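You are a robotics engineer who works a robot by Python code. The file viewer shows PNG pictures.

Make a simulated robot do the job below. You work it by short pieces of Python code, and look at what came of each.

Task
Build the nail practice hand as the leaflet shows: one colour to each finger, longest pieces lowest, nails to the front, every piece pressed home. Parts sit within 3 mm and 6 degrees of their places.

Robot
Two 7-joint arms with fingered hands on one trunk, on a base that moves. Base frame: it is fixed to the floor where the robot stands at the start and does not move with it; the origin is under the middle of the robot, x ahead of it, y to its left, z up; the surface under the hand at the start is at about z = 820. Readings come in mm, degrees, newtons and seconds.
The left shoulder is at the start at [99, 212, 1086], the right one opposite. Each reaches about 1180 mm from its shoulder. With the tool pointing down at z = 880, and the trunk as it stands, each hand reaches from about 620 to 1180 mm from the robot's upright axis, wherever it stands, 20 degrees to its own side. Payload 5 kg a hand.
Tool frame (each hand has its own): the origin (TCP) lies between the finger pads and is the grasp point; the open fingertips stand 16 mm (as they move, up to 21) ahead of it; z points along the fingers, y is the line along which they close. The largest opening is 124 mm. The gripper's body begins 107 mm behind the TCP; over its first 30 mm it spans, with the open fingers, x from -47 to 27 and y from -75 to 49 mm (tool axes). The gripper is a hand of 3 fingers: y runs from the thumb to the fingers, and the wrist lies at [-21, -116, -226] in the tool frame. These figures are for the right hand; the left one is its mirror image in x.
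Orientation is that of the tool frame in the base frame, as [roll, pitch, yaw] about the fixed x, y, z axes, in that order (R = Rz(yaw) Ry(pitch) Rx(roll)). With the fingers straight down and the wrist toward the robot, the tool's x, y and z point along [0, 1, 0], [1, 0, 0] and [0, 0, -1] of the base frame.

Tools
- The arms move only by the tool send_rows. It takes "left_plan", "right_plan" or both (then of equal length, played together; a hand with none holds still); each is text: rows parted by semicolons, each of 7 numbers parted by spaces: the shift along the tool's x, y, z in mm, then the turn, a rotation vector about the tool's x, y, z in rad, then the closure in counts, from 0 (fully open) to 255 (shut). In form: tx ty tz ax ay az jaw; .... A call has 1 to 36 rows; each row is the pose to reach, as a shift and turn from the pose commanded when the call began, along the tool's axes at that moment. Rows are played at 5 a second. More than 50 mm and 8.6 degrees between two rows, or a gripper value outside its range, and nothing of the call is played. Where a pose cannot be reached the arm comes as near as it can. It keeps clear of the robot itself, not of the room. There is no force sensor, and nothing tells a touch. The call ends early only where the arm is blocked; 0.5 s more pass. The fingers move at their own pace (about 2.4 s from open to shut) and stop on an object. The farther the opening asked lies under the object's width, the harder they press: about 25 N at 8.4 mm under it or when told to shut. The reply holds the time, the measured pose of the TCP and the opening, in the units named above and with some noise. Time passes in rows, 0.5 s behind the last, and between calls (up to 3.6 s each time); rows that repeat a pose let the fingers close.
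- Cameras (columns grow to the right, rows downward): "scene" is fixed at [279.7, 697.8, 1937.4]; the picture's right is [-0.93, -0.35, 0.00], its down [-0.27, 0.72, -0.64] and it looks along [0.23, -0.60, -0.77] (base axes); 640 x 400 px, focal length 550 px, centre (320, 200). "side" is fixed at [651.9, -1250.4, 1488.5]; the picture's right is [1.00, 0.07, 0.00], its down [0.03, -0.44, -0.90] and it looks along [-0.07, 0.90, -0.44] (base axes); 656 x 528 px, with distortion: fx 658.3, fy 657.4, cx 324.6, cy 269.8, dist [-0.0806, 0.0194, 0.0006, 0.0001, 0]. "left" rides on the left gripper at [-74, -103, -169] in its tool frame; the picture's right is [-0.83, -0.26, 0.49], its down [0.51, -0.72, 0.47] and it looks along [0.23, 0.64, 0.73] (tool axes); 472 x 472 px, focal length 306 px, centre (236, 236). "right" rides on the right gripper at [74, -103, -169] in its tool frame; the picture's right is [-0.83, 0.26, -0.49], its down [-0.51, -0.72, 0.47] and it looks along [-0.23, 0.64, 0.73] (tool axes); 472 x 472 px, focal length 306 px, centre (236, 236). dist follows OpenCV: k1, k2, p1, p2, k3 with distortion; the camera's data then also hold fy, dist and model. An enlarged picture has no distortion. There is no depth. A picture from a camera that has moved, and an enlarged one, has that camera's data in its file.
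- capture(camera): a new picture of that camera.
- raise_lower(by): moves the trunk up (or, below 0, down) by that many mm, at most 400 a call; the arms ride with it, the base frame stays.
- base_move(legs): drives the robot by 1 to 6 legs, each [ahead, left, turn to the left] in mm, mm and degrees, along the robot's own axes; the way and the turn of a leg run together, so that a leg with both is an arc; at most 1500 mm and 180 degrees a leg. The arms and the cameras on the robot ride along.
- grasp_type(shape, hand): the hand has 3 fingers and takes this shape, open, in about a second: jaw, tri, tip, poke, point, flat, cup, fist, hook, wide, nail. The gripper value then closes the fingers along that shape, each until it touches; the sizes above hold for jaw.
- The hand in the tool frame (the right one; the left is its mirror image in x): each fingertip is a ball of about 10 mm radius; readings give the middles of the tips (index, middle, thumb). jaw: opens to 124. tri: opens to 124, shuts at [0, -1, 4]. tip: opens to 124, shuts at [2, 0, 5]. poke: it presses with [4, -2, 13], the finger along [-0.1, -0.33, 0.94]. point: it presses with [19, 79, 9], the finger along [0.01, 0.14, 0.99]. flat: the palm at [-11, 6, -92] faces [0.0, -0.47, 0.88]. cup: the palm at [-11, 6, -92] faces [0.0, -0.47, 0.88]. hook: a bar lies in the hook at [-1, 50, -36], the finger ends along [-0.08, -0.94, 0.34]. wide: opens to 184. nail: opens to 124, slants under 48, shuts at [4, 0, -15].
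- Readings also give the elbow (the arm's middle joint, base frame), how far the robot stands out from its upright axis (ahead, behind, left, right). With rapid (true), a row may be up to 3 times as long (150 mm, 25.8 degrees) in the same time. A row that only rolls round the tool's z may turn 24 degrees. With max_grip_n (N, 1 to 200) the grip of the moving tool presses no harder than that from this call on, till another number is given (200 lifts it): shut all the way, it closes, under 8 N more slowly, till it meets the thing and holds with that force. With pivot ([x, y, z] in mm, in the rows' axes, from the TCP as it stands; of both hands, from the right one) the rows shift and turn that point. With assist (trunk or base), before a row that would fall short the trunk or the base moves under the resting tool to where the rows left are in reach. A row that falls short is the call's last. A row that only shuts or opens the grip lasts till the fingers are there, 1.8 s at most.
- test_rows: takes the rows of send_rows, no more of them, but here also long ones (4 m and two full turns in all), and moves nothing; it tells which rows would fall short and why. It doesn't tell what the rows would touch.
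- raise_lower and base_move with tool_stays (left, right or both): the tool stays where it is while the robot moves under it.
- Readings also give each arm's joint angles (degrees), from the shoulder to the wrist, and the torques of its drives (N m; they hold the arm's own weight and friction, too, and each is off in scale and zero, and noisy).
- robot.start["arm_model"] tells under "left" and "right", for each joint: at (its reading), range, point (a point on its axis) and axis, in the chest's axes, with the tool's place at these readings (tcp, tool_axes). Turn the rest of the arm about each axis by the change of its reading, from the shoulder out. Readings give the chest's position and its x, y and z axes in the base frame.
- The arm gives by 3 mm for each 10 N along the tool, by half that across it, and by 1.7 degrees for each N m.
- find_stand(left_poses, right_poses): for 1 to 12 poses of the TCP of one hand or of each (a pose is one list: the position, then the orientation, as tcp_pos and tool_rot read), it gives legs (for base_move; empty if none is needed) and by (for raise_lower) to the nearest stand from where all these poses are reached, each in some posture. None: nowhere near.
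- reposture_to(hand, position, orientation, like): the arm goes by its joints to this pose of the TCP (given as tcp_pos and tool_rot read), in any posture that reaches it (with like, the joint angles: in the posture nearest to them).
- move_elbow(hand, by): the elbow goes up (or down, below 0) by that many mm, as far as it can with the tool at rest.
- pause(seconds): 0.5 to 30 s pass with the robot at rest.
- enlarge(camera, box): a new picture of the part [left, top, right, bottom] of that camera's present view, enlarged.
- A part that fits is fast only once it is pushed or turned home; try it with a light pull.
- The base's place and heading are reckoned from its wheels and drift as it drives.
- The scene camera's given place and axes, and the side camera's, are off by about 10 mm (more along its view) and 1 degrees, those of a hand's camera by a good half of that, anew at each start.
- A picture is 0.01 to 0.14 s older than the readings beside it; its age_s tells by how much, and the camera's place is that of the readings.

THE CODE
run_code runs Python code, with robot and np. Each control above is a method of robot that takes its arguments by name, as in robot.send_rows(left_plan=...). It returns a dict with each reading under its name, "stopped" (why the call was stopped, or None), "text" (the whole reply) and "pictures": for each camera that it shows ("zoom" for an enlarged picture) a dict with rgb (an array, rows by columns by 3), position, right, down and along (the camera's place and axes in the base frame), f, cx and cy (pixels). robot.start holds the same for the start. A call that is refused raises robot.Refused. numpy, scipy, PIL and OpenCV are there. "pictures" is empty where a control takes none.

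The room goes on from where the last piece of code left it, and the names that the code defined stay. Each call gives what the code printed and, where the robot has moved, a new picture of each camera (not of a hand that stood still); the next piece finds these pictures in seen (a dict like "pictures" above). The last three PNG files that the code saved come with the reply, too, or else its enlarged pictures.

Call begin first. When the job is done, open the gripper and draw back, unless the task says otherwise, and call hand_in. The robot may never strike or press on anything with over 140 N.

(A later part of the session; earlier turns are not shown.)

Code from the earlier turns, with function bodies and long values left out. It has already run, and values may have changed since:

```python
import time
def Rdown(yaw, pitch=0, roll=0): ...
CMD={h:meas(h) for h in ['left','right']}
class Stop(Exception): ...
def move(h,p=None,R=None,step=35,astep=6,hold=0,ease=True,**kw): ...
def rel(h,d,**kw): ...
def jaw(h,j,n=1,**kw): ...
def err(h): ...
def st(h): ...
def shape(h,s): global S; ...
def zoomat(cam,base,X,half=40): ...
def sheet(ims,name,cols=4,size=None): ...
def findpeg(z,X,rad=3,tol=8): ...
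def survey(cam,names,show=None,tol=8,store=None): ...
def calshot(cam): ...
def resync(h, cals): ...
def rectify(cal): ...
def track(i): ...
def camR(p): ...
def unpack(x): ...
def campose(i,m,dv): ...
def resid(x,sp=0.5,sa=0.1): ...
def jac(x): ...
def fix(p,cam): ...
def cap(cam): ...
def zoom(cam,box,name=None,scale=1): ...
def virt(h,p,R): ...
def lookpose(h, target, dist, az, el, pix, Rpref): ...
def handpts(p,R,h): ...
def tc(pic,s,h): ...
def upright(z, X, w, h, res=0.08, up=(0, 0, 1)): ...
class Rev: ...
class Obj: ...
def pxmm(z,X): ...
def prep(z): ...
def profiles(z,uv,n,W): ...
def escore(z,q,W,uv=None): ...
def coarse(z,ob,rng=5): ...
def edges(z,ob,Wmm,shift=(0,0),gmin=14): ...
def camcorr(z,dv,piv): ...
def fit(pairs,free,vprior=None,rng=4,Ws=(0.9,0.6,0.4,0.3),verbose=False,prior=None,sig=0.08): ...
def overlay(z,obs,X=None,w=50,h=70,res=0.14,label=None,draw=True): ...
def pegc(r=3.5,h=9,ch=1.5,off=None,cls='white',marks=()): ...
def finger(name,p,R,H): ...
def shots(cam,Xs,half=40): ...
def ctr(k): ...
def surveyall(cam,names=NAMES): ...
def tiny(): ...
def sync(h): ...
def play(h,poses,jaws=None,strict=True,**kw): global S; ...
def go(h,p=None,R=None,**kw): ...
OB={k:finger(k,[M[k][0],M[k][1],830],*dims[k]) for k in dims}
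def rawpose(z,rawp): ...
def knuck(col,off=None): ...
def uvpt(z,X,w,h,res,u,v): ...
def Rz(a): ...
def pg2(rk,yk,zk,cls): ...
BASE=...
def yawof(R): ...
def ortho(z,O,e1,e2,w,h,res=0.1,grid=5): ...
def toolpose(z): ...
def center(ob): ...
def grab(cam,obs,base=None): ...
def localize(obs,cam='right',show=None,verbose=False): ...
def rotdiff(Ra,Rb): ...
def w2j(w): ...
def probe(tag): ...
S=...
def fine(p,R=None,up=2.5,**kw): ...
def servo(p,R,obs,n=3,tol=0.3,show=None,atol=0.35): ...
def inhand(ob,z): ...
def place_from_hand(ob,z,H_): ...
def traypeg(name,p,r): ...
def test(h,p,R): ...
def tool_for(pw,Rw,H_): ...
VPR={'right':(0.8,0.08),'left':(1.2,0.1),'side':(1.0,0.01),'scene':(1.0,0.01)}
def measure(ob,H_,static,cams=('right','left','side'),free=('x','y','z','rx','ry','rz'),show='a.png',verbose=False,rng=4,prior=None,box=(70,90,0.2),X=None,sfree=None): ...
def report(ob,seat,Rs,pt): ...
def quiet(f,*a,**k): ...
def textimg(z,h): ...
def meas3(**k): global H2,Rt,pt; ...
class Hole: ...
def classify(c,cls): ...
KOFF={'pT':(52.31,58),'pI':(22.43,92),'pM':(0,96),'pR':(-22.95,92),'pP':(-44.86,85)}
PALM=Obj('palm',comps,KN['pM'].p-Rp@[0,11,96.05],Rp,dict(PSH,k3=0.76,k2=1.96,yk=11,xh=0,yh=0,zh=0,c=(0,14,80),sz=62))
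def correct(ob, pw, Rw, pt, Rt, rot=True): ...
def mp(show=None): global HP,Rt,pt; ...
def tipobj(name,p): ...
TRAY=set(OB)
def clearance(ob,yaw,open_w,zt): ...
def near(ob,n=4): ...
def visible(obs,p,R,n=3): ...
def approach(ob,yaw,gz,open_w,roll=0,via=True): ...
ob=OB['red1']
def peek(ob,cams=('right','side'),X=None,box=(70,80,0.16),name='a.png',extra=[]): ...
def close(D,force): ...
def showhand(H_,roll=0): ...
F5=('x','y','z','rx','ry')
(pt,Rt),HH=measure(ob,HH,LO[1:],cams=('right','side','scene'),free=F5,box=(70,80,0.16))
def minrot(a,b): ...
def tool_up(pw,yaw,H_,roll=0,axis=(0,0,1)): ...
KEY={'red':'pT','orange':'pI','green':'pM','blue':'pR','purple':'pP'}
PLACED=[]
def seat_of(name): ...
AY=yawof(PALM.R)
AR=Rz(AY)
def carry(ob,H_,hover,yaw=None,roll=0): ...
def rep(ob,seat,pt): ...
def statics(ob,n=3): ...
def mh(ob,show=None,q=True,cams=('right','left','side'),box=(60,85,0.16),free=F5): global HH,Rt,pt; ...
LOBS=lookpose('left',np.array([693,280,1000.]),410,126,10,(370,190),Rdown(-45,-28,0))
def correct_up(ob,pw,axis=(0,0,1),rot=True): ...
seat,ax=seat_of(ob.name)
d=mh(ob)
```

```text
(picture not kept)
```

```python
def release(ob,open_w=None,up=45):
    jaw('right',w2j(open_w or 2*ob.sh['R']+16),3); 
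    move('right',CMD['right'][0]+[0,0,up],step=10,hold=1); sync('right')
def settle_map(ob,show='a.png'):
    # measure the placed piece (and the palm's knuckles) with the hand clear
    ps=[]
    for cam in('left','side','right'): ps+=grab(cam,[ob]+statics(ob))
    seat,ax=seat_of(ob.name)
    res=fit(ps,{ob.name:list(F5)},{z['view']:VPR[z['cam']] for z,_ in ps},rng=3,prior={ob.name:dict(x=1,y=1,z=1,rx=1,ry=1)})
    a=AR.T@ob.R@[0,0,1]; print(' placed',ob.name,'part-seat',AR.T@(ob.p-seat),'tilt',np.degrees(a[:2]),[(z['cam'][:2],res['info'][i]['n']) for i,(z,o_) in enumerate(ps) if o_ is ob],'left cam shift',res['dv'][ps[0][0]['view']][:3])
    PLACED.append(ob)
    if show: sheet([overlay(z,ob,center(ob),50,75,0.2) for z,o_ in ps if o_ is ob],show)
def pick(ob,yaw,gz=None,force=12,roll=0,show='b.png'):
    global pt,Rt,HH
    gz=gz or ob.sh['H']-9
    pt,Rt,LO=approach(ob,yaw,gz,2*ob.sh['R']+14,roll)
    o0=ob.copy(); HH=(Rt.T@(ob.p-pt),Rt.T@ob.R)
    close(2*ob.sh['R'],force); print(' closed w',S['right_grip_width'],S['right_fingertips'])
    rel('right',[0,0,12],step=3,ease=False); rel('right',[0,0,40],step=12,hold=2)
    (pt,Rt),HH=measure(ob,HH,LO[1:],cams=('right','side','scene'),free=F5 if ob.name[-1] in '12' else F5+('rz',),box=(60,70,0.2),show=show,prior=dict(x=3,y=3,z=3,rx=5,ry=5,rz=5)); showhand(HH); print(' w',S['right_grip_width'])
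    TRAY.discard(ob.name)
rel('right',[0,0,-1.6],hold=1); release(ob); rel('right',[0,0,40],hold=2); settle_map(ob)
def leave():
    p=CMD['right'][0]; go('right',[p[0],p[1],max(p[2],1130)],step=25); go('right',[680,120,1130],Rdown(0),step=30)
leave()
ob=OB['orange1']; print([(y,clearance(ob,y,33,ob.p[2]+35)) for y in(30,50,70,90)])
pick(ob,75)
```

```text
placed red1 part-seat [ 0.17 -0.11  0.13] tilt [-0.24  0.01] [('le', 218), ('si', 130), ('ri', 185)] left cam shift [-0.56  0.36 -0.55]
[(30, (18.6, 'blue3')), (50, (27.3, 'blue3')), (70, (23.8, 'blue3')), (90, (14.8, 'blue3'))]
 servo err [-0.18  0.65 -0.16] [ 0.12  0.04 -0.12]
 servo err [-0.27 -0.12 -0.65] [ 0.16  0.08 -0.08]
 servo err [-0.28 -0.1   0.24] [ 0.17  0.06 -0.09]
 closed w 18.4 [[2.2, 15.3, 3.8], [-12.7, -2.5, -70.4], [0.1, -17.1, 2.3]]
  n ri:blue2 192/199 ri:orange3 90/90 ri:purple1 214/218 ri:orange1 158/167 si:orange1 138/147 si:blue2 190/211 si:orange3 103/105 si:purple1 0/0 sc:orange1 83/152 sc:blue2 178/205 sc:orange3 76/98 sc:purple1 189/210
  sd [0.05 0.06 0.05 0.12 0.09]
  in hand: bottom [ 1.24  0.03 33.81] axis [ 0.01  0.02 -1.  ] tilt deg (x,y) [0.6  1.24] at pinch height [1.55 0.67 4.5 ] grip height 29.3
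 w 18.4
at 362 s; pictures: scene, right, side, a.png, b.png
```

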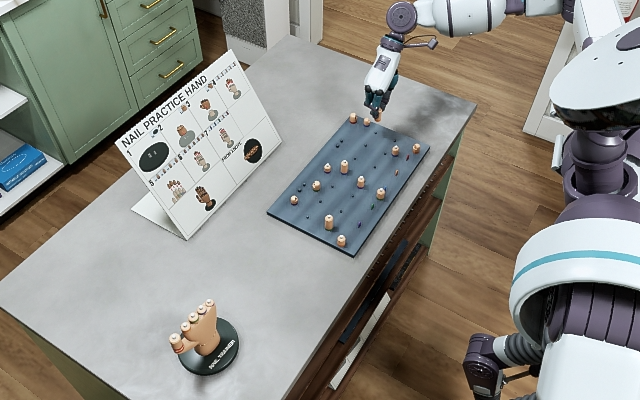

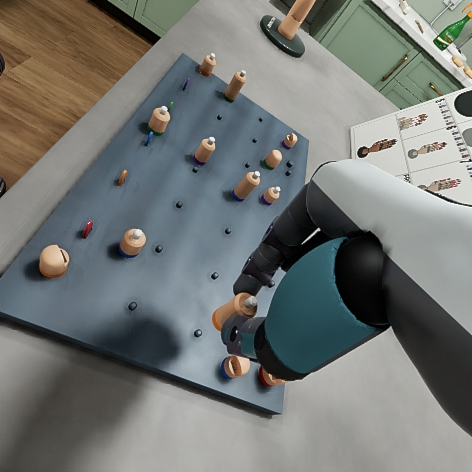

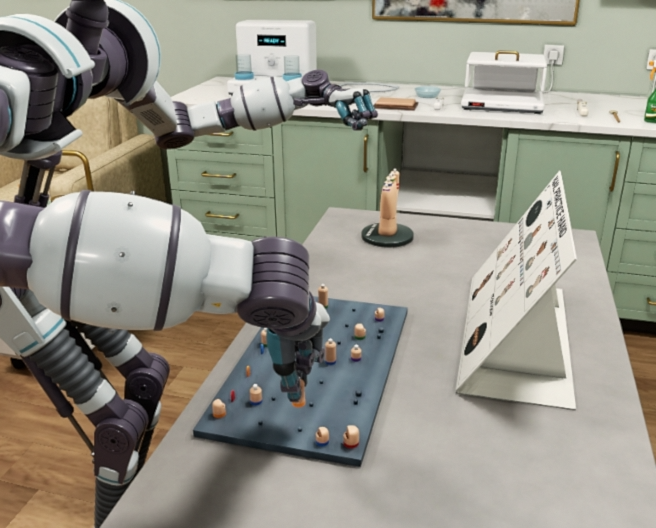

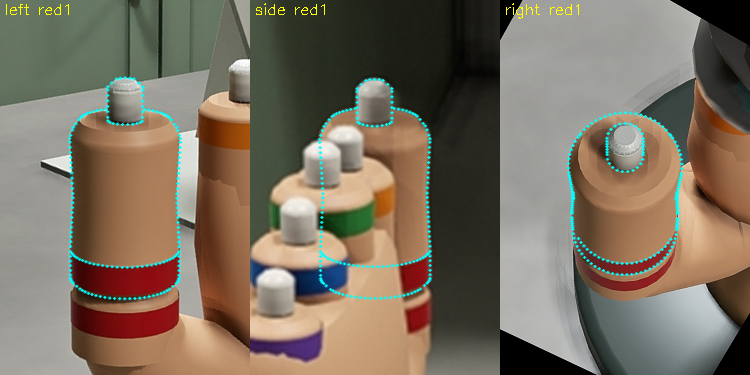

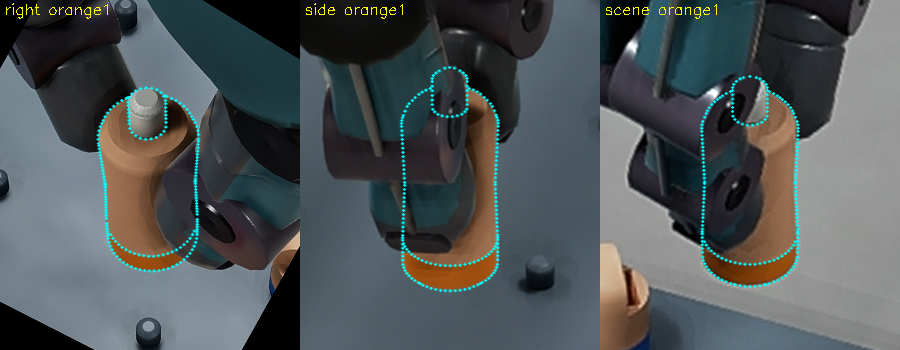

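```python
def insert(ob,force=18,push=4.0,free=F5,want=None):
    seat,ax=seat_of(ob.name); ax=np.array([0,0,1.])
    d=mh(ob,free=free,q=False); showhand(HH)
    if np.abs(d[:2]).max()>6: raise Stop('far off')
    move('right',*(want or correct_up)(ob,seat+[0,0,14]),step=3,astep=1.5,hold=3); d=mh(ob,free=free)
    for i in range(4):
        tilt=np.degrees(np.linalg.norm((ob.R@[0,0,1])[:2]))
        pc,Rc_=(want or correct_up)(ob,seat+[0,0,10.5],rot=tilt>0.8)
        (move('right',pc,Rc_,step=4,hold=3) if i==0 else fine(pc,Rc_)); d=mh(ob,free=free,show='b.png')
        if np.linalg.norm(d[:2])<0.9 and np.degrees(np.linalg.norm((ob.R@[0,0,1])[:2]))<1.3: break
    else: raise Stop('not aligned')
    n0=(pt-CMD['right'][0])[2]; h0=HH[0][2]
    e=ob.p-seat; rel('right',[-0.7*e[0],-0.7*e[1],4.0-e[2]],step=1.6,ease=False,hold=2); d=mh(ob,free=free,show='b.png')
    if d[2]>5.3: raise Stop('does not go on')
    rel('right',[0,0,-d[2]-1.0],step=1.7,ease=False,hold=2,max_grip_n=force); d=mh(ob,free=free)
    for i in range(4):
        give=(pt-CMD['right'][0])[2]-n0
        if give>push-0.7 and d[2]<0.6: break
        rel('right',[0,0,-min(max(push-give+0.6,1.5),3.5)],step=1.8,ease=False,hold=3); d=mh(ob,free=free,show='b.png')
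    give=(pt-CMD['right'][0])[2]-n0; print('  pressed about %.0f N, slip %.1f'%(give/0.3,h0-HH[0][2]))
    if d[2]>0.6: raise Stop('not seated')
    rel('right',[0,0,give+2.6],step=1.8,ease=False,hold=3); d=mh(ob,free=free)
    pull=n0-(pt-CMD['right'][0])[2]; print('  pulled about %.1f N, part rose to %.2f'%(pull/0.3,d[2]))
    if d[2]>0.7: raise Stop('came up')
    rel('right',[0,0,-1.6],hold=1)
carry(ob,HH,20); insert(ob); release(ob); rel('right',[0,0,40],hold=2); settle_map(ob)
```

```text
n ri:palm 62/93 ri:red1 197/205 ri:orange1 114/119 le:orange1 147/153 le:palm 336/377 le:red1 224/228 si:orange1 108/201 si:palm 269/328 si:red1 114/149
  sd [0.06 0.07 0.03 0.15 0.11]
  part-seat [-0.25 -0.02 18.73] tilt [-0.72 -0.29] tool true-cmd [-0.33 -0.13 -1.06] w 18.9
  in hand: bottom [ 1.33 -0.09 33.86] axis [ 0.01  0.01 -1.  ] tilt deg (x,y) [0.48 0.65] at pinch height [1.57 0.24 4.5 ] grip height 29.4
  part-seat [-0.24 -0.04 14.65] tilt [0.27 0.11] tool true-cmd [-0.56  0.11 -0.15] w 18.9
  part-seat [ 0.33 -0.49 10.68] tilt [0.11 0.16] tool true-cmd [-0.32 -0.51 -0.09] w 18.9
  part-seat [-0.04 -0.02  3.36] tilt [0.3  0.01] tool true-cmd [-0.45 -0.8  -0.71] w 18.9
  part-seat [ 0.4   0.   -0.03] tilt [-0.03 -0.02] tool true-cmd [-0.36 -0.59  0.76] w 16.0
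  part-seat [ 0.03 -0.12  0.03] tilt [ 0.09 -0.01] tool true-cmd [-0.79 -0.45  4.11] w 16.4
  pressed about 14 N, slip -0.3
  part-seat [ 0.01 -0.07  0.05] tilt [0.33 0.08] tool true-cmd [-0.54 -0.94 -2.75] w 16.4
  pulled about 8.9 N, part rose to 0.05
 placed orange1 part-seat [-0.2  -0.05 -0.04] tilt [ 0.27 -0.02] [('le', 200), ('si', 143), ('ri', 185)] left cam shift [-1.05 -1.04 -0.34]
at 389 s; pictures: scene, right, side, b.png, a.png
```

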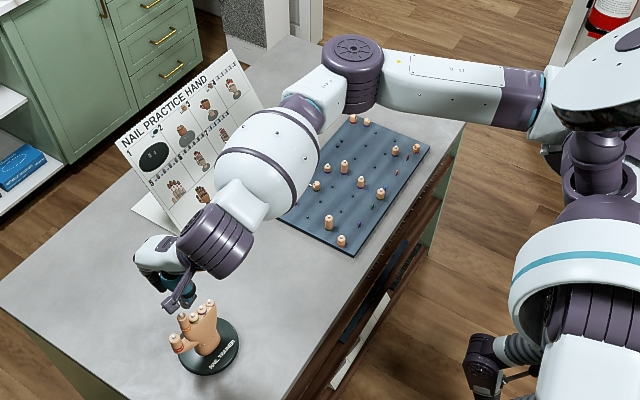

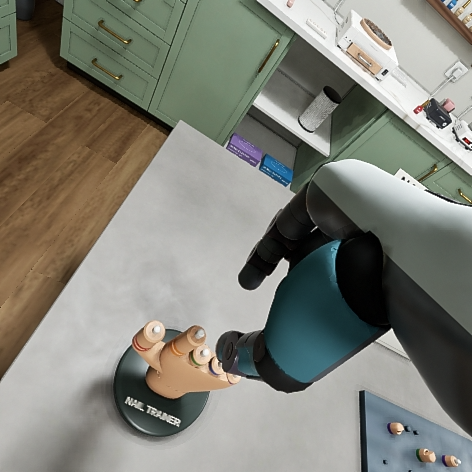

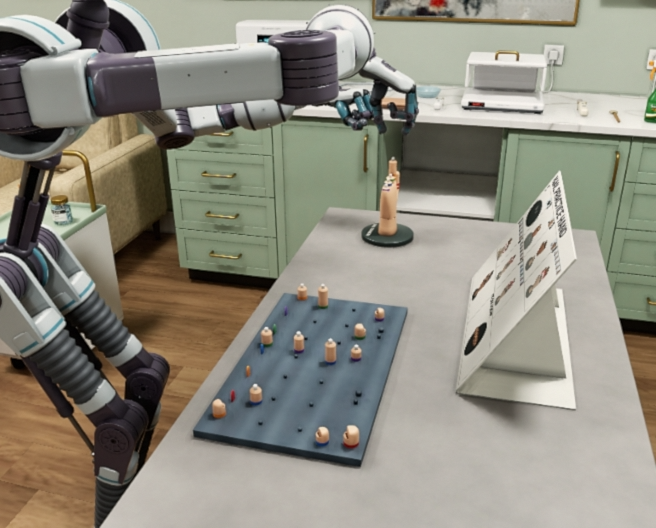

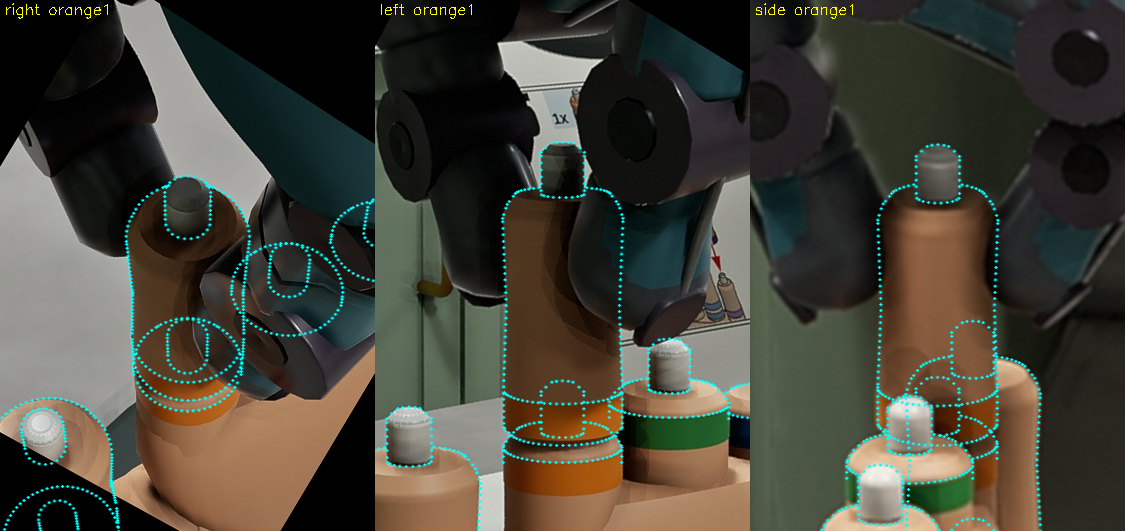

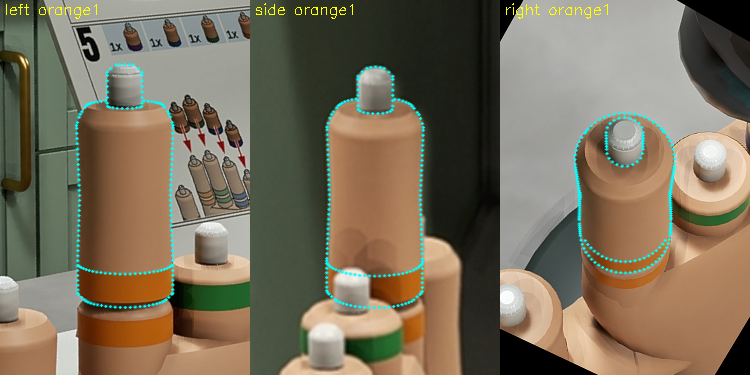

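```python
import inspect
def insert(ob,force=18,push=4.0,free=F5,want=None):
    seat,ax=seat_of(ob.name); ax=np.array([0,0,1.])
    d=mh(ob,free=free,q=False); showhand(HH)
    if np.abs(d[:2]).max()>6: raise Stop('far off')
    move('right',*(want or correct_up)(ob,seat+[0,0,14]),step=3,astep=1.5,hold=3); d=mh(ob,free=free)
    for i in range(4):
        tilt=np.degrees(np.linalg.norm((ob.R@[0,0,1])[:2]))
        pc,Rc_=(want or correct_up)(ob,seat+[0,0,10.5],rot=tilt>0.8)
        (move('right',pc,Rc_,step=4,hold=3) if i==0 else fine(pc,Rc_)); d=mh(ob,free=free,show='b.png')
        if np.linalg.norm(d[:2])<0.9 and np.degrees(np.linalg.norm((ob.R@[0,0,1])[:2]))<1.3: break
    else: raise Stop('not aligned')
    n0=(pt-CMD['right'][0])[2]; h0=HH[0][2]
    e=ob.p-seat; rel('right',[-0.7*e[0],-0.7*e[1],4.0-e[2]],step=1.6,ease=False,hold=2); d=mh(ob,free=free,show='b.png')
    if d[2]>5.3: raise Stop('does not go on')
    n0=min(n0,(pt-CMD['right'][0])[2])
    rel('right',[0,0,-d[2]-1.0],step=1.7,ease=False,hold=2,max_grip_n=force); d=mh(ob,free=free)
    for i in range(4):
        give=(pt-CMD['right'][0])[2]-n0
        if give>push-0.7 and d[2]<0.6: break
        rel('right',[0,0,-min(max(push-give+0.6,1.5),3.5)],step=1.8,ease=False,hold=3); d=mh(ob,free=free,show='b.png')
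    give=(pt-CMD['right'][0])[2]-n0; print('  pressed about %.0f N, slip %.1f'%(give/0.3,h0-HH[0][2]))
    if d[2]>0.6: raise Stop('not seated')
    rel('right',[0,0,give+1.6],step=1.8,ease=False,hold=3); d=mh(ob,free=free)
    pull=n0-(pt-CMD['right'][0])[2]
    if pull<0.6: rel('right',[0,0,1.3],hold=3); d=mh(ob,free=free); pull=n0-(pt-CMD['right'][0])[2]
    print('  pulled about %.1f N, part rose to %.2f'%(pull/0.3,d[2]))
    if d[2]>0.7: raise Stop('came up')
    rel('right',[0,0,-1.4],hold=1)
def settle_map(ob,show='a.png',free=F5):
    ps=[]
    for cam in('left','side','right'): ps+=grab(cam,[ob]+statics(ob))
    seat,ax=seat_of(ob.name)
    res=fit(ps,{ob.name:list(free)},{z['view']:VPR[z['cam']] for z,_ in ps},rng=3,prior={ob.name:dict(x=1,y=1,z=1,rx=1,ry=1)})
    sv=[z['view'] for z,_ in ps if z['cam']=='side'][0]
    a=AR.T@ob.R@[0,0,1]; print(' placed',ob.name,'part-seat',AR.T@(ob.p-seat),'tilt',np.degrees(a[:2]),[(z['cam'][:2],res['info'][i]['n']) for i,(z,o_) in enumerate(ps) if o_ is ob],'side cam shift',res['dv'][sv][:3])
    PLACED.append(ob)
    if show: sheet([overlay(z,ob,center(ob),50,75,0.25) for z,o_ in ps if o_ is ob],show)
t0=time.time()
leave(); ob=OB['green1']; pick(ob,25); print(time.time()-t0)
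```

```text
servo err [ 0.64  1.61 -0.15] [ 0.11 -0.09  0.06]
 servo err [ 0.44 -0.58 -0.2 ] [ 0.12 -0.05  0.06]
 servo err [-0.05  0.53  0.05] [ 0.13 -0.04  0.08]
 servo err [ 0.48 -0.58 -0.19] [ 0.06 -0.03  0.05]
 closed w 17.6 [[1.9, 17.5, 4.9], [-13.1, -3.1, -70.9], [0.0, -17.4, 3.2]]
  n ri:orange2 160/174 ri:purple2 192/196 ri:green1 174/182 si:green1 127/221 si:orange2 165/202 si:purple2 162/183 sc:green1 154/208 sc:orange2 171/194 sc:purple2 0/0
  sd [0.04 0.05 0.05 0.09 0.08]
  in hand: bottom [ 0.72  0.73 38.59] axis [ 0.01  0.02 -1.  ] tilt deg (x,y) [0.51 1.25] at pinch height [1.03 1.48 4.5 ] grip height 34.1
 w 16.0
56.30406880378723
at 410 s; pictures: scene, right, side, b.png
```

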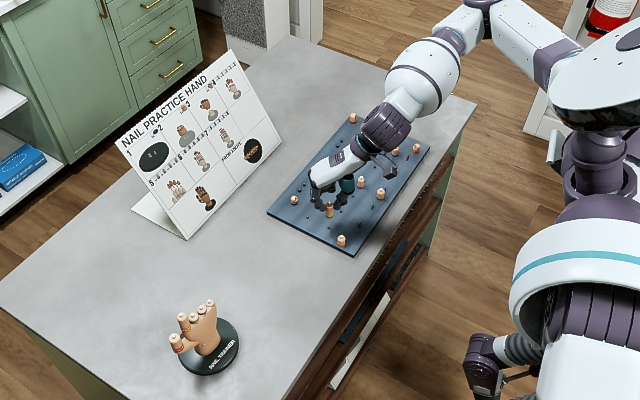

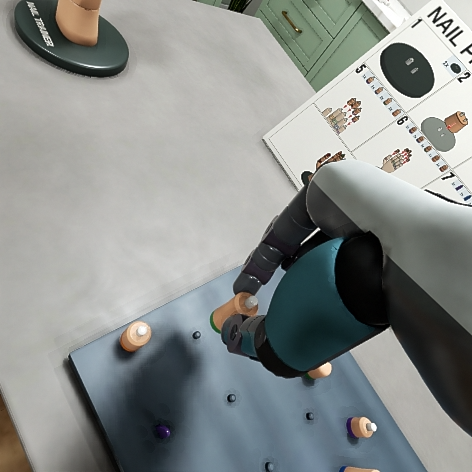

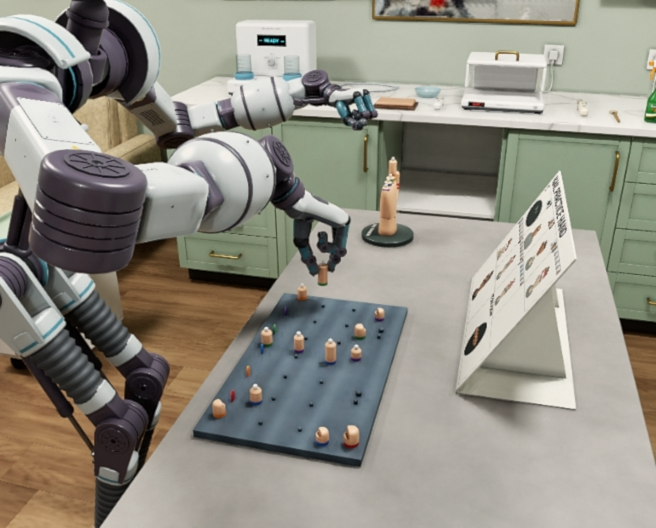

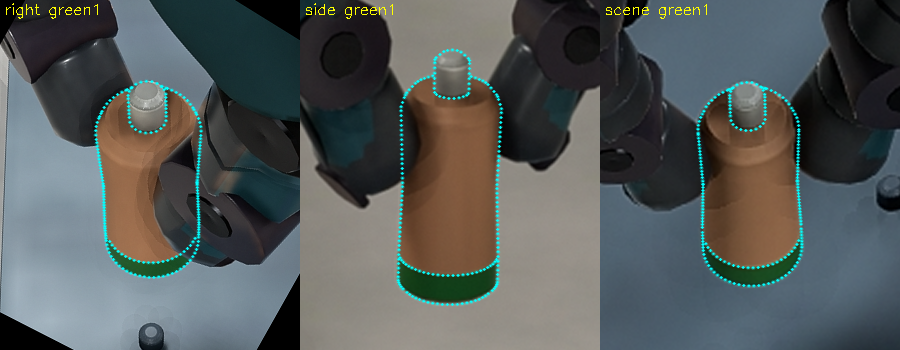

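```python
def topz(): return max([o_.p[2]+o_.sh['H']+8 for o_ in PLACED]+[990])
def carry(ob,H_,hover,yaw=None,roll=0,RT=None):
    yaw=AY if yaw is None else yaw
    seat,ax=seat_of(ob.name); pT_,RT_=tool_up(seat+[0,0,hover],yaw,H_,roll) if RT is None else RT
    p=CMD['right'][0]; y0=yawof(CMD['right'][1])-90; y0=(y0+135)%360-135
    if p[0]<580: go('right',[590,p[1],950],step=25)
    zt=max(topz()+25+H_[0][2],pT_[2]+30)
    go('right',[640,min(max(p[1],-400),-60),1060],Rdown((y0+yaw)/2,0,roll/2),step=30); go('right',[pT_[0]-20,130,zt],RT_,step=30); go('right',[pT_[0],pT_[1],zt],RT_,step=25)
    go('right',pT_,RT_,step=15,hold=3)
def leave():
    p=CMD['right'][0]; zt=max(p[2],topz()+50); go('right',[p[0],p[1],zt],step=25); go('right',[680,120,zt],Rdown(0),step=30)
def put(ob):
    carry(ob,HH,20); insert(ob); release(ob); rel('right',[0,0,40],hold=2); settle_map(ob)
t0=time.time(); put(ob); print(time.time()-t0)
leave(); ob=OB['blue1']; pick(ob,70,show='c.png')
```

```text
n ri:palm 62/129 ri:orange1 193/200 ri:red1 178/202 ri:green1 122/128 le:green1 113/117 le:palm 202/304 le:orange1 200/214 le:red1 205/234 si:green1 122/183 si:palm 141/298 si:orange1 29/105 si:red1 4/77
  sd [0.05 0.06 0.03 0.13 0.09]
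  part-seat [-1.59 -0.39 20.28] tilt [ 0.49 -0.16] tool true-cmd [-1.54 -0.06  0.48] w 17.5
  in hand: bottom [ 0.7   0.6  38.79] axis [ 0.01  0.03 -1.  ] tilt deg (x,y) [0.3  1.54] at pinch height [0.88 1.52 4.5 ] grip height 34.3
  part-seat [ 0.57 -0.58 13.75] tilt [-1.34  0.14] tool true-cmd [-1.62  0.12  0.46] w 17.5
  part-seat [-0.09  0.92 10.71] tilt [-0.36 -0.35] tool true-cmd [-1.58  0.25  0.4 ] w 17.2
  part-seat [ 0.15 -0.18 10.11] tilt [-0.42 -0.21] tool true-cmd [-1.4   0.03 -0.11] w 17.2
  part-seat [ 0.04 -0.15  4.26] tilt [-0.39 -0.26] tool true-cmd [-1.48 -0.01  0.31] w 17.2
  part-seat [-0.04 -0.11 -0.05] tilt [ 0.84 -0.2 ] tool true-cmd [-1.71  0.12  1.19] w 15.7
  part-seat [-0.48 -0.1   0.05] tilt [0.18 0.04] tool true-cmd [-2.45  0.04  3.7 ] w 16.9
  pressed about 13 N, slip 0.8
  part-seat [-0.7  -0.05  0.04] tilt [0.26 0.11] tool true-cmd [-2.15 -0.23 -1.83] w 16.9
  pulled about 5.7 N, part rose to 0.04
 placed green1 part-seat [-0.94 -0.13  0.05] tilt [0.29 0.  ] [('le', 148), ('si', 136), ('ri', 171)] side cam shift [-0.47 -0.09 -0.34]
169.6525321006775
 servo err [ 0.88  0.98 -1.27] [-0.12  0.13 -0.06]
 servo err [-0.58  0.34  0.75] [ 0.14 -0.    0.  ]
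 servo err [ 0.1  -0.16 -0.02] [ 0.15  0.01 -0.01]
 closed w 14.2 [[3.0, 14.8, 5.5], [-12.4, -2.0, -70.7], [0.0, -17.9, 3.7]]
  n ri:purple1 208/213 ri:green2 207/211 ri:orange2 202/206 ri:blue1 139/157 si:blue1 113/147 si:purple1 201/215 si:green2 176/194 si:orange2 149/197 sc:blue1 127/146 sc:purple1 187/206 sc:green2 179/198 sc:orange2 169/193
  sd [0.05 0.05 0.05 0.11 0.1 ]
  in hand: bottom [ 0.64  0.1  35.54] axis [ 0.01  0.   -1.  ] tilt deg (x,y) [0.7  0.15] at pinch height [1.02 0.18 4.5 ] grip height 31.0
 w 14.2
at 456 s; pictures: scene, right, side, b.png, a.png, c.png
```

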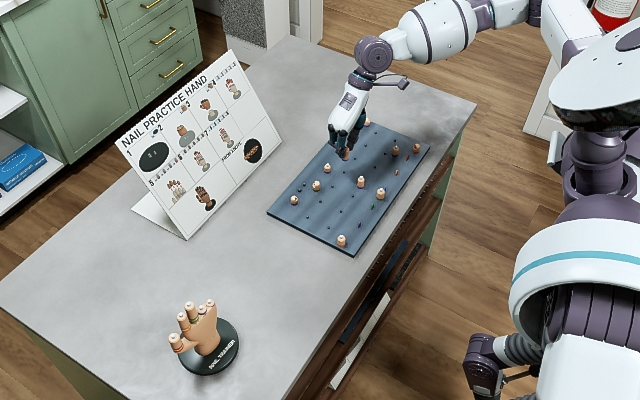

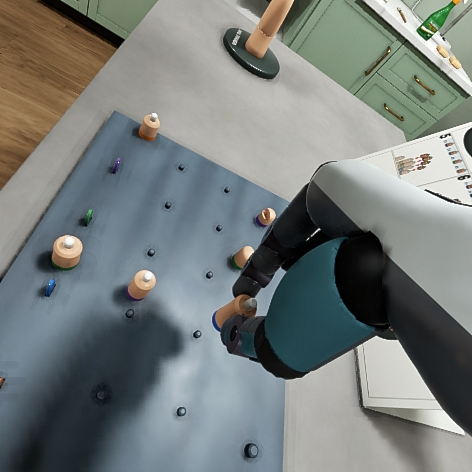

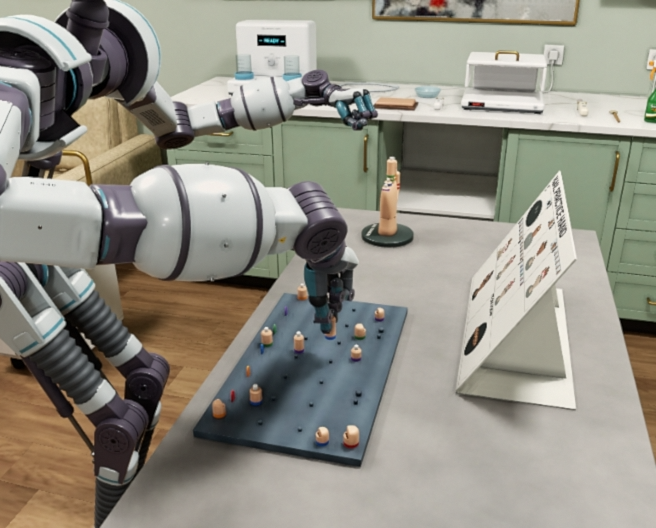

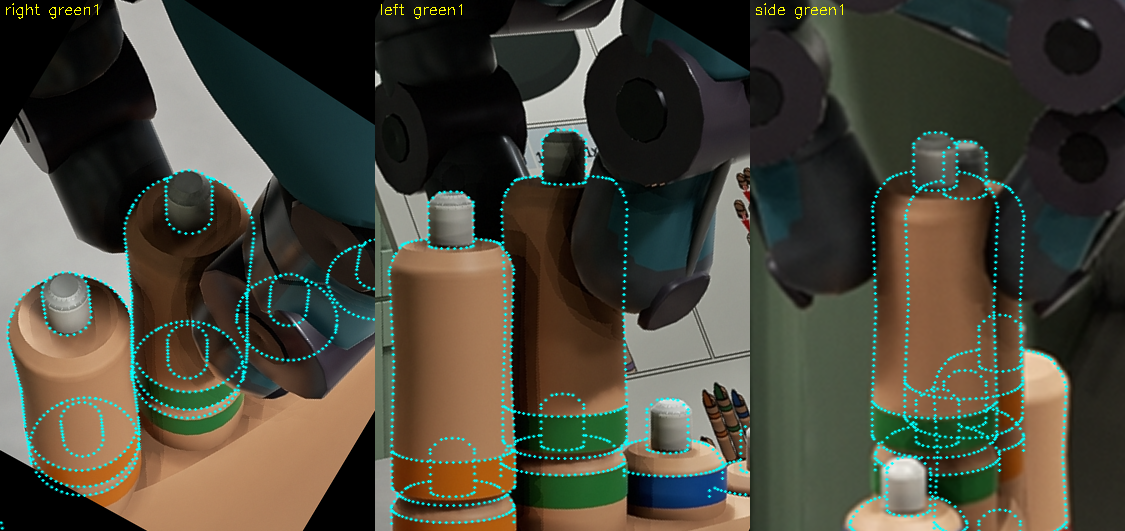

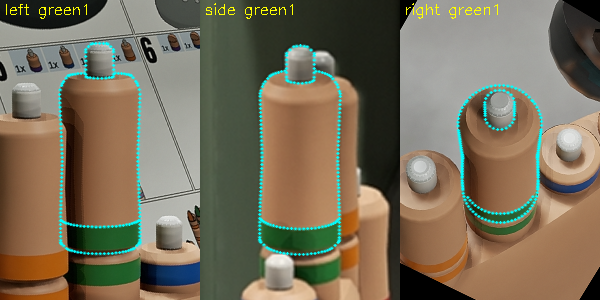

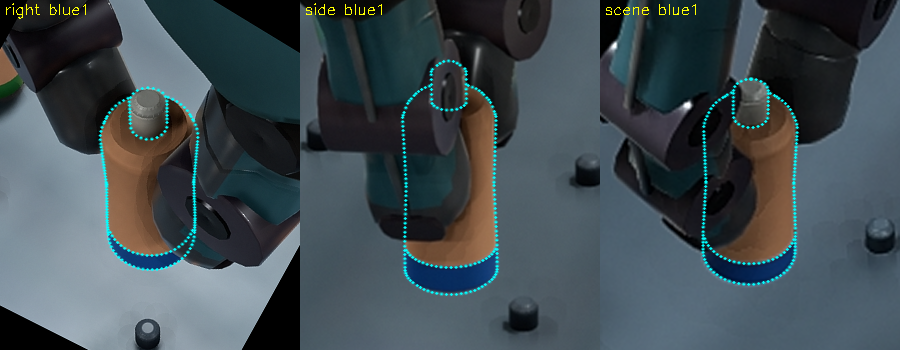

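```python
def remeasure(cams=('left','side','scene'),show='a.png',obs=None):
    obs=obs or [PALM]+PLACED; old={o_.name:o_.copy() for o_ in obs+[BASE]}
    ps=[]
    for cam in cams: ps+=grab(cam,obs+[BASE])
    fr={o_.name:list(F5)+(['rz'] if o_ is PALM else []) for o_ in obs}; fr['base']=['x','y']
    vp={z['view']:{'left':(1.2,0.1),'right':(0.8,0.08),'side':(0.3,0.005),'scene':(0.8,0.01)}[z['cam']] for z,_ in ps}
    res=fit(ps,fr,vp,rng=2.5,prior={o_.name:dict(x=1.5,y=1.5,z=1,rx=1,ry=1,rz=1) for o_ in obs})
    print(res['dv'])
    for o_ in obs+[BASE]: print(o_.name,'moved',AR.T@(o_.p-old[o_.name].p),rotdiff(o_.R,old[o_.name].R),[(z['cam'][:2],res['info'][i]['n'],res['info'][i]['nall']) for i,(z,q) in enumerate(ps) if q is o_])
    for o_ in PLACED:
        y_,z_=KOFF[KEY[o_.name[:-1]]]; print('  ',o_.name,'vs knuckle',PALM.R.T@(o_.p-PALM.p)-[0,y_+11,z_],'tilt',np.degrees((PALM.R.T@o_.R@[0,0,1])[:2]))
    X=PALM.p+[0,10,110]
    if show: sheet([overlay([z for z,q in ps if z['cam']==c_][0],obs,X,130,130,0.24) for c_ in cams],show)
remeasure()
```

```text
{247: array([-0.41,  1.3 , -1.36, -0.06, -0.06, -0.01]), 248: array([-0.06, -0.12, -0.09, -0.  ,  0.  ,  0.  ]), 249: array([-0.09, -0.16, -1.67,  0.01, -0.01, -0.  ])}
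palm moved [-0.44  0.3  -0.09] [-0.12 -0.03 -1.67] [('le', 243, 262), ('si', 208, 248), ('sc', 181, 246)]
red1 moved [ 1.26  0.61 -0.21] [-0.12  0.11 -0.  ] [('le', 223, 229), ('si', 73, 94), ('sc', 205, 231)]
orange1 moved [ 0.61  0.51 -0.03] [-0.19 -0.2  -0.  ] [('le', 203, 212), ('si', 82, 103), ('sc', 145, 193)]
green1 moved [ 0.73  0.57 -0.05] [-0.39 -0.46 -0.  ] [('le', 160, 166), ('si', 134, 201), ('sc', 162, 194)]
base moved [-0.18  0.2   0.  ] [0. 0. 0.] [('le', 178, 182), ('si', 198, 261), ('sc', 120, 179)]
   red1 vs knuckle [0.08 0.12 0.14] tilt [-0.26  0.13]
   orange1 vs knuckle [-0.02 -0.01  0.08] tilt [-0.06  0.11]
   green1 vs knuckle [ 0.01 -0.04  0.11] tilt [-0.35  0.25]
at 456 s; pictures: a.png
```

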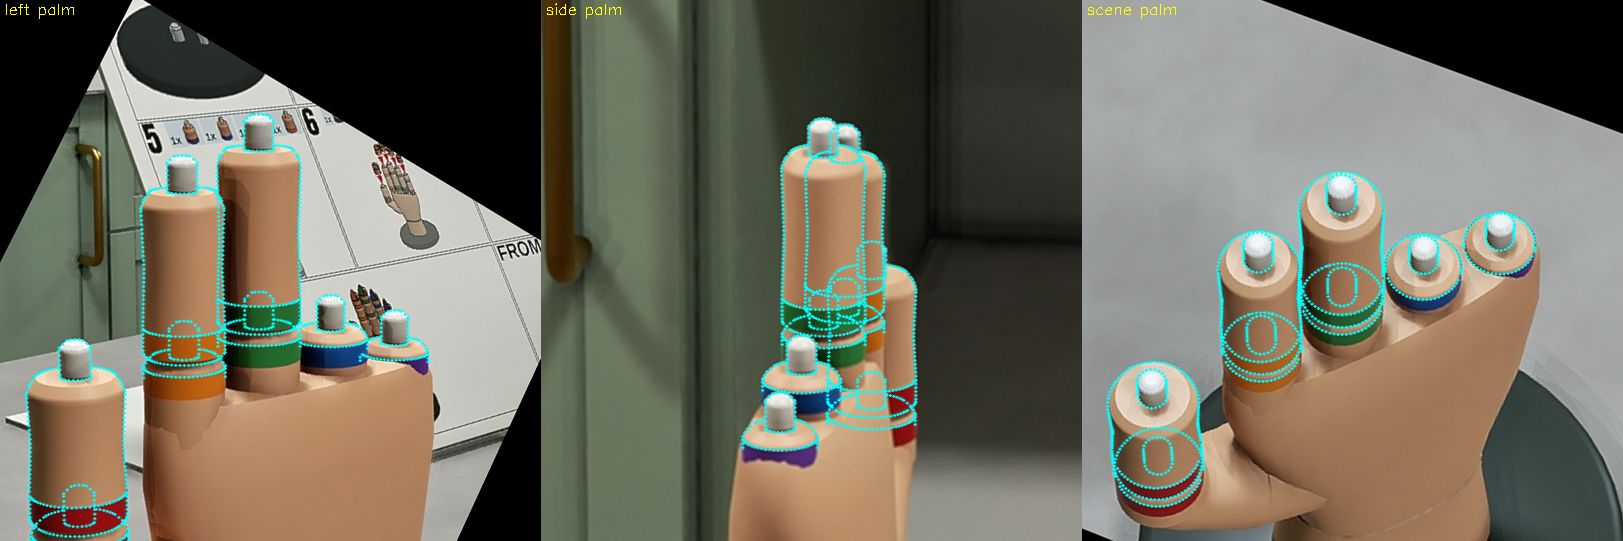

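```python
def upd():
    global AY,AR
    AY=yawof(PALM.R); AR=Rz(AY)
upd()
put(ob)
leave(); ob=OB['purple1']; pick(ob,45,show='c.png')
quiet(remeasure,show=None); upd(); print(AY,BASE.p)
```

```text
n ri:palm 114/145 ri:green1 188/192 ri:orange1 201/212 ri:red1 210/219 ri:blue1 102/106 le:blue1 84/88 le:palm 238/258 le:green1 164/169 le:orange1 207/212 le:red1 223/230 si:blue1 105/185 si:palm 194/246 si:green1 45/87 si:orange1 29/53 si:red1 74/106
  sd [0.05 0.07 0.04 0.15 0.12]
  part-seat [-1.29  0.07 18.77] tilt [-0.25  0.17] tool true-cmd [-1.58  0.4  -0.57] w 13.6
  in hand: bottom [ 0.75  0.21 35.99] axis [ 0.01  0.   -1.  ] tilt deg (x,y) [0.77 0.1 ] at pinch height [1.17 0.27 4.5 ] grip height 31.5
  part-seat [-0.53 -0.47 13.63] tilt [0.46 0.04] tool true-cmd [-2.01  0.13 -0.81] w 13.6
  part-seat [ 0.18  0.09 10.65] tilt [0.43 0.04] tool true-cmd [-1.74  0.1  -0.81] w 13.6
  part-seat [0.37 0.01 3.85] tilt [0.43 0.08] tool true-cmd [-1.44  0.04 -0.9 ] w 13.6
  part-seat [-0.34 -0.    0.08] tilt [1.19 0.04] tool true-cmd [-2.26  0.62 -0.05] w 12.9
  part-seat [ 0.07 -0.02  0.05] tilt [0.33 0.07] tool true-cmd [-2.38  0.6   3.13] w 12.6
  pressed about 13 N, slip 0.5
  part-seat [0.06 0.   0.05] tilt [-0.03  0.02] tool true-cmd [-2.44  0.45 -1.77] w 12.1
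  pulled about 2.9 N, part rose to 0.05
 placed blue1 part-seat [-0.03  0.09  0.08] tilt [-0.04  0.  ] [('le', 125), ('si', 129), ('ri', 142)] side cam shift [ 0.11  0.24 -0.35]
 servo err [ 0.46  0.37 -1.09] [0.04 0.06 0.07]
 servo err [-0.28 -0.09  0.17] [0.08 0.07 0.08]
 closed w 14.6 [[3.7, 14.3, 5.1], [-12.3, -2.9, -70.8], [-0.8, -16.6, 3.1]]
  n ri:green2 185/192 ri:orange2 200/208 ri:purple1 143/151 si:purple1 133/178 si:green2 184/193 si:orange2 0/0 sc:purple1 116/166 sc:green2 185/204 sc:orange2 173/193
  sd [0.05 0.06 0.05 0.12 0.12]
  in hand: bottom [ 1.78 -0.4  27.  ] axis [ 0.    0.03 -1.  ] tilt deg (x,y) [0.07 1.88] at pinch height [1.8  0.34 4.5 ] grip height 22.5
 w 14.5
-14.942864820146117 [692.61 273.66 835.72]
at 498 s; pictures: scene, right, side, b.png, a.png, c.png
```

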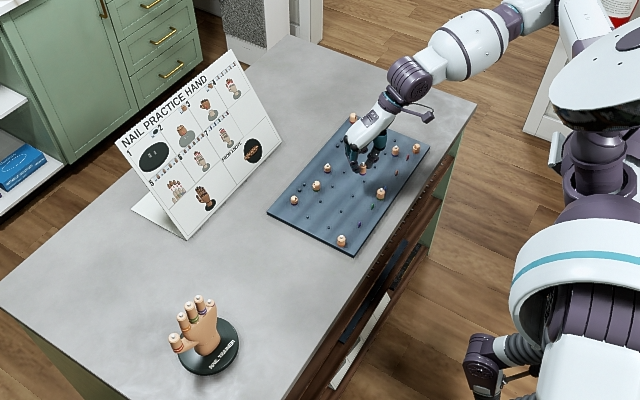

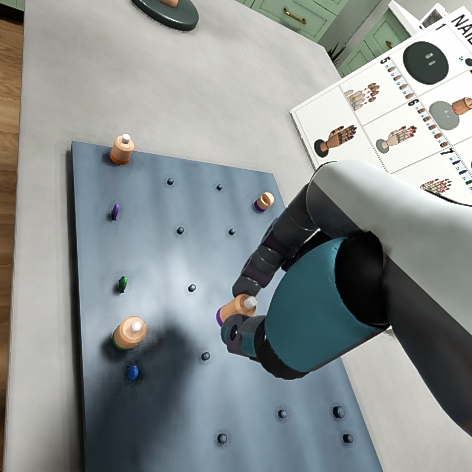

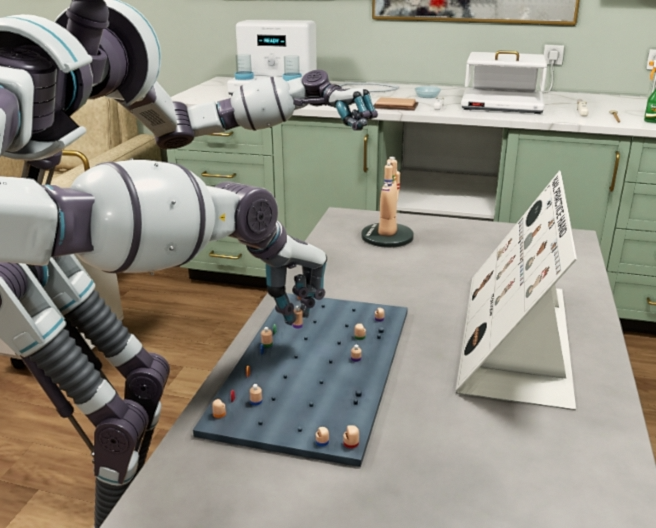

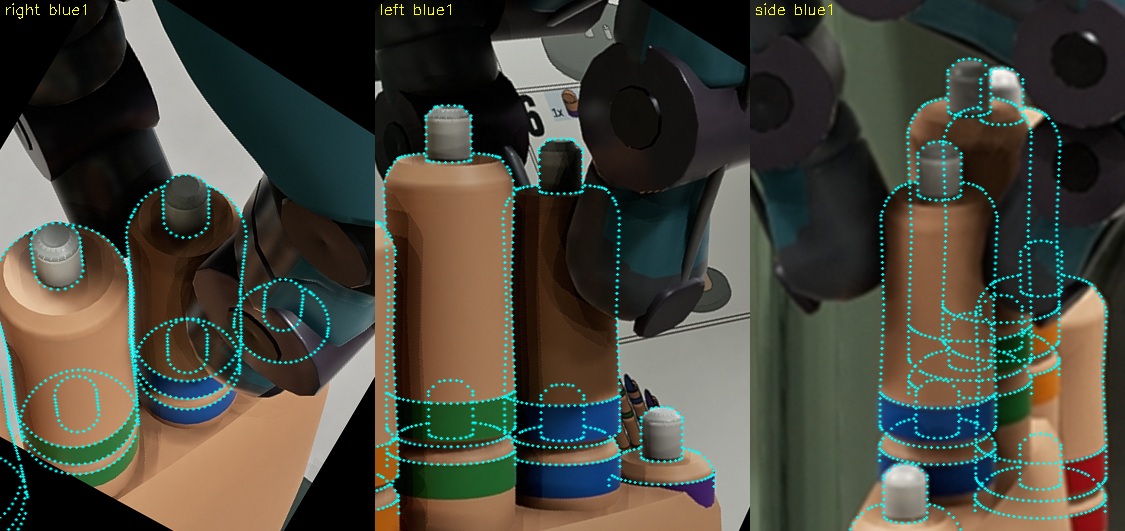

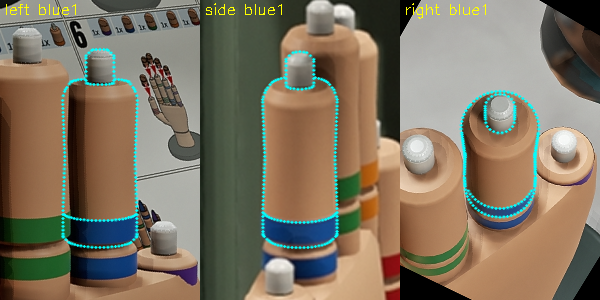

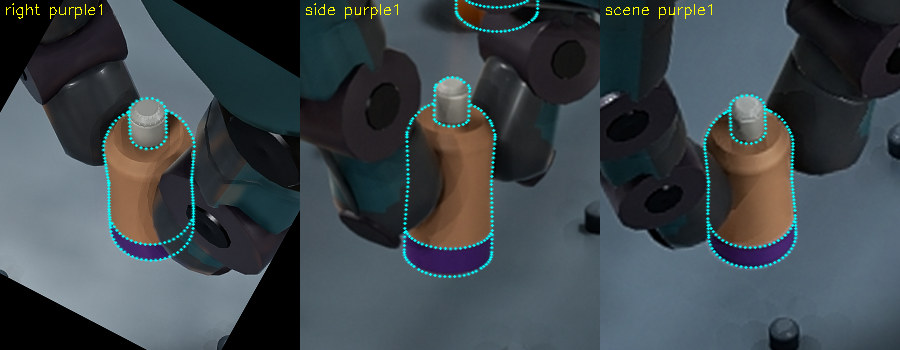

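```python
put(ob)
leave(); ob=OB['orange2']; print([(y,clearance(ob,y,33,ob.p[2]+21)) for y in(10,30,50,70,90)])
remeasure(show='c.png'); upd()
```

```text
n ri:palm 113/154 ri:blue1 166/168 ri:green1 211/217 ri:orange1 210/220 ri:purple1 88/91 le:purple1 45/51 le:palm 196/222 le:blue1 135/142 le:green1 162/164 le:orange1 205/211 si:purple1 83/148 si:palm 128/170 si:blue1 48/98 si:green1 54/81 si:orange1 21/36
  sd [0.06 0.08 0.04 0.22 0.19]
  part-seat [-2.01  0.55 19.5 ] tilt [-0.03 -0.1 ] tool true-cmd [-2.2   1.06  0.16] w 13.3
  in hand: bottom [ 1.94 -0.05 27.71] axis [-0.    0.03 -1.  ] tilt deg (x,y) [-0.09  1.94] at pinch height [1.91 0.74 4.5 ] grip height 23.2
  part-seat [ 0.18  0.42 14.09] tilt [-0.41 -0.03] tool true-cmd [-1.99  1.35  0.16] w 13.3
  part-seat [ 0.02 -0.03 10.5 ] tilt [0.01 0.23] tool true-cmd [-1.7   1.69  0.06] w 13.5
  part-seat [ 0.28 -0.47  4.25] tilt [0.45 0.32] tool true-cmd [-1.36  1.35  0.21] w 13.9
  part-seat [ 0.13 -0.09  0.23] tilt [-0.46  0.21] tool true-cmd [-1.61  1.53  1.42] w 11.1
  part-seat [ 0.08 -0.11  0.2 ] tilt [-0.35  0.26] tool true-cmd [-1.66  1.57  4.25] w 11.1
  pressed about 14 N, slip 0.5
  part-seat [ 0.11 -0.15  0.22] tilt [-0.34  0.17] tool true-cmd [-1.54  1.46 -0.6 ] w 11.0
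  pulled about 2.2 N, part rose to 0.22
 placed purple1 part-seat [-0.05 -0.01  0.2 ] tilt [-0.01  0.06] [('le', 119), ('si', 136), ('ri', 171)] side cam shift [ 0.1   0.37 -0.21]
[(10, (41.6, 'purpleN')), (30, (33.0, 'purpleN')), (50, (26.7, 'purpleN')), (70, (24.6, 'purpleN')), (90, (27.7, 'purpleN'))]
{306: array([ 0.68,  1.31, -1.07, -0.15, -0.04,  0.01]), 307: array([-0.01, -0.1 , -0.07, -0.  ,  0.  ,  0.  ]), 308: array([-0.17,  0.11, -1.27,  0.01, -0.01, -0.  ])}
palm moved [-0.02  0.08 -0.  ] [ 0.02 -0.03 -0.04] [('le', 174, 190), ('si', 79, 94), ('sc', 112, 129)]
red1 moved [-0.02  0.03  0.  ] [0.07 0.05 0.  ] [('le', 220, 233), ('si', 78, 97), ('sc', 199, 227)]
orange1 moved [-0.04  0.02 -0.  ] [ 0.    0.04 -0.  ] [('le', 205, 213), ('si', 50, 75), ('sc', 150, 195)]
green1 moved [-0.07  0.02  0.  ] [-0.03  0.    0.  ] [('le', 160, 164), ('si', 74, 111), ('sc', 169, 200)]
blue1 moved [-0.09 -0.07 -0.01] [-0.13  0.05 -0.  ] [('le', 130, 138), ('si', 65, 109), ('sc', 154, 187)]
purple1 moved [-0.02 -0.04  0.01] [ 0.12 -0.15  0.  ] [('le', 123, 123), ('si', 139, 185), ('sc', 144, 172)]
base moved [-0.08  0.08  0.  ] [0. 0. 0.] [('le', 177, 181), ('si', 204, 261), ('sc', 114, 180)]
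   red1 vs knuckle [0.06 0.09 0.13] tilt [-0.23  0.13]
   orange1 vs knuckle [-0.03 -0.02  0.09] tilt [-0.09  0.15]
   green1 vs knuckle [-0.02 -0.12  0.15] tilt [-0.36  0.39]
   blue1 vs knuckle [ 0.   -0.12  0.19] tilt [-0.29  0.32]
   purple1 vs knuckle [ 0.01 -0.09  0.23] tilt [-0.26 -0.06]
at 524 s; pictures: scene, right, side, b.png, a.png, c.png
```

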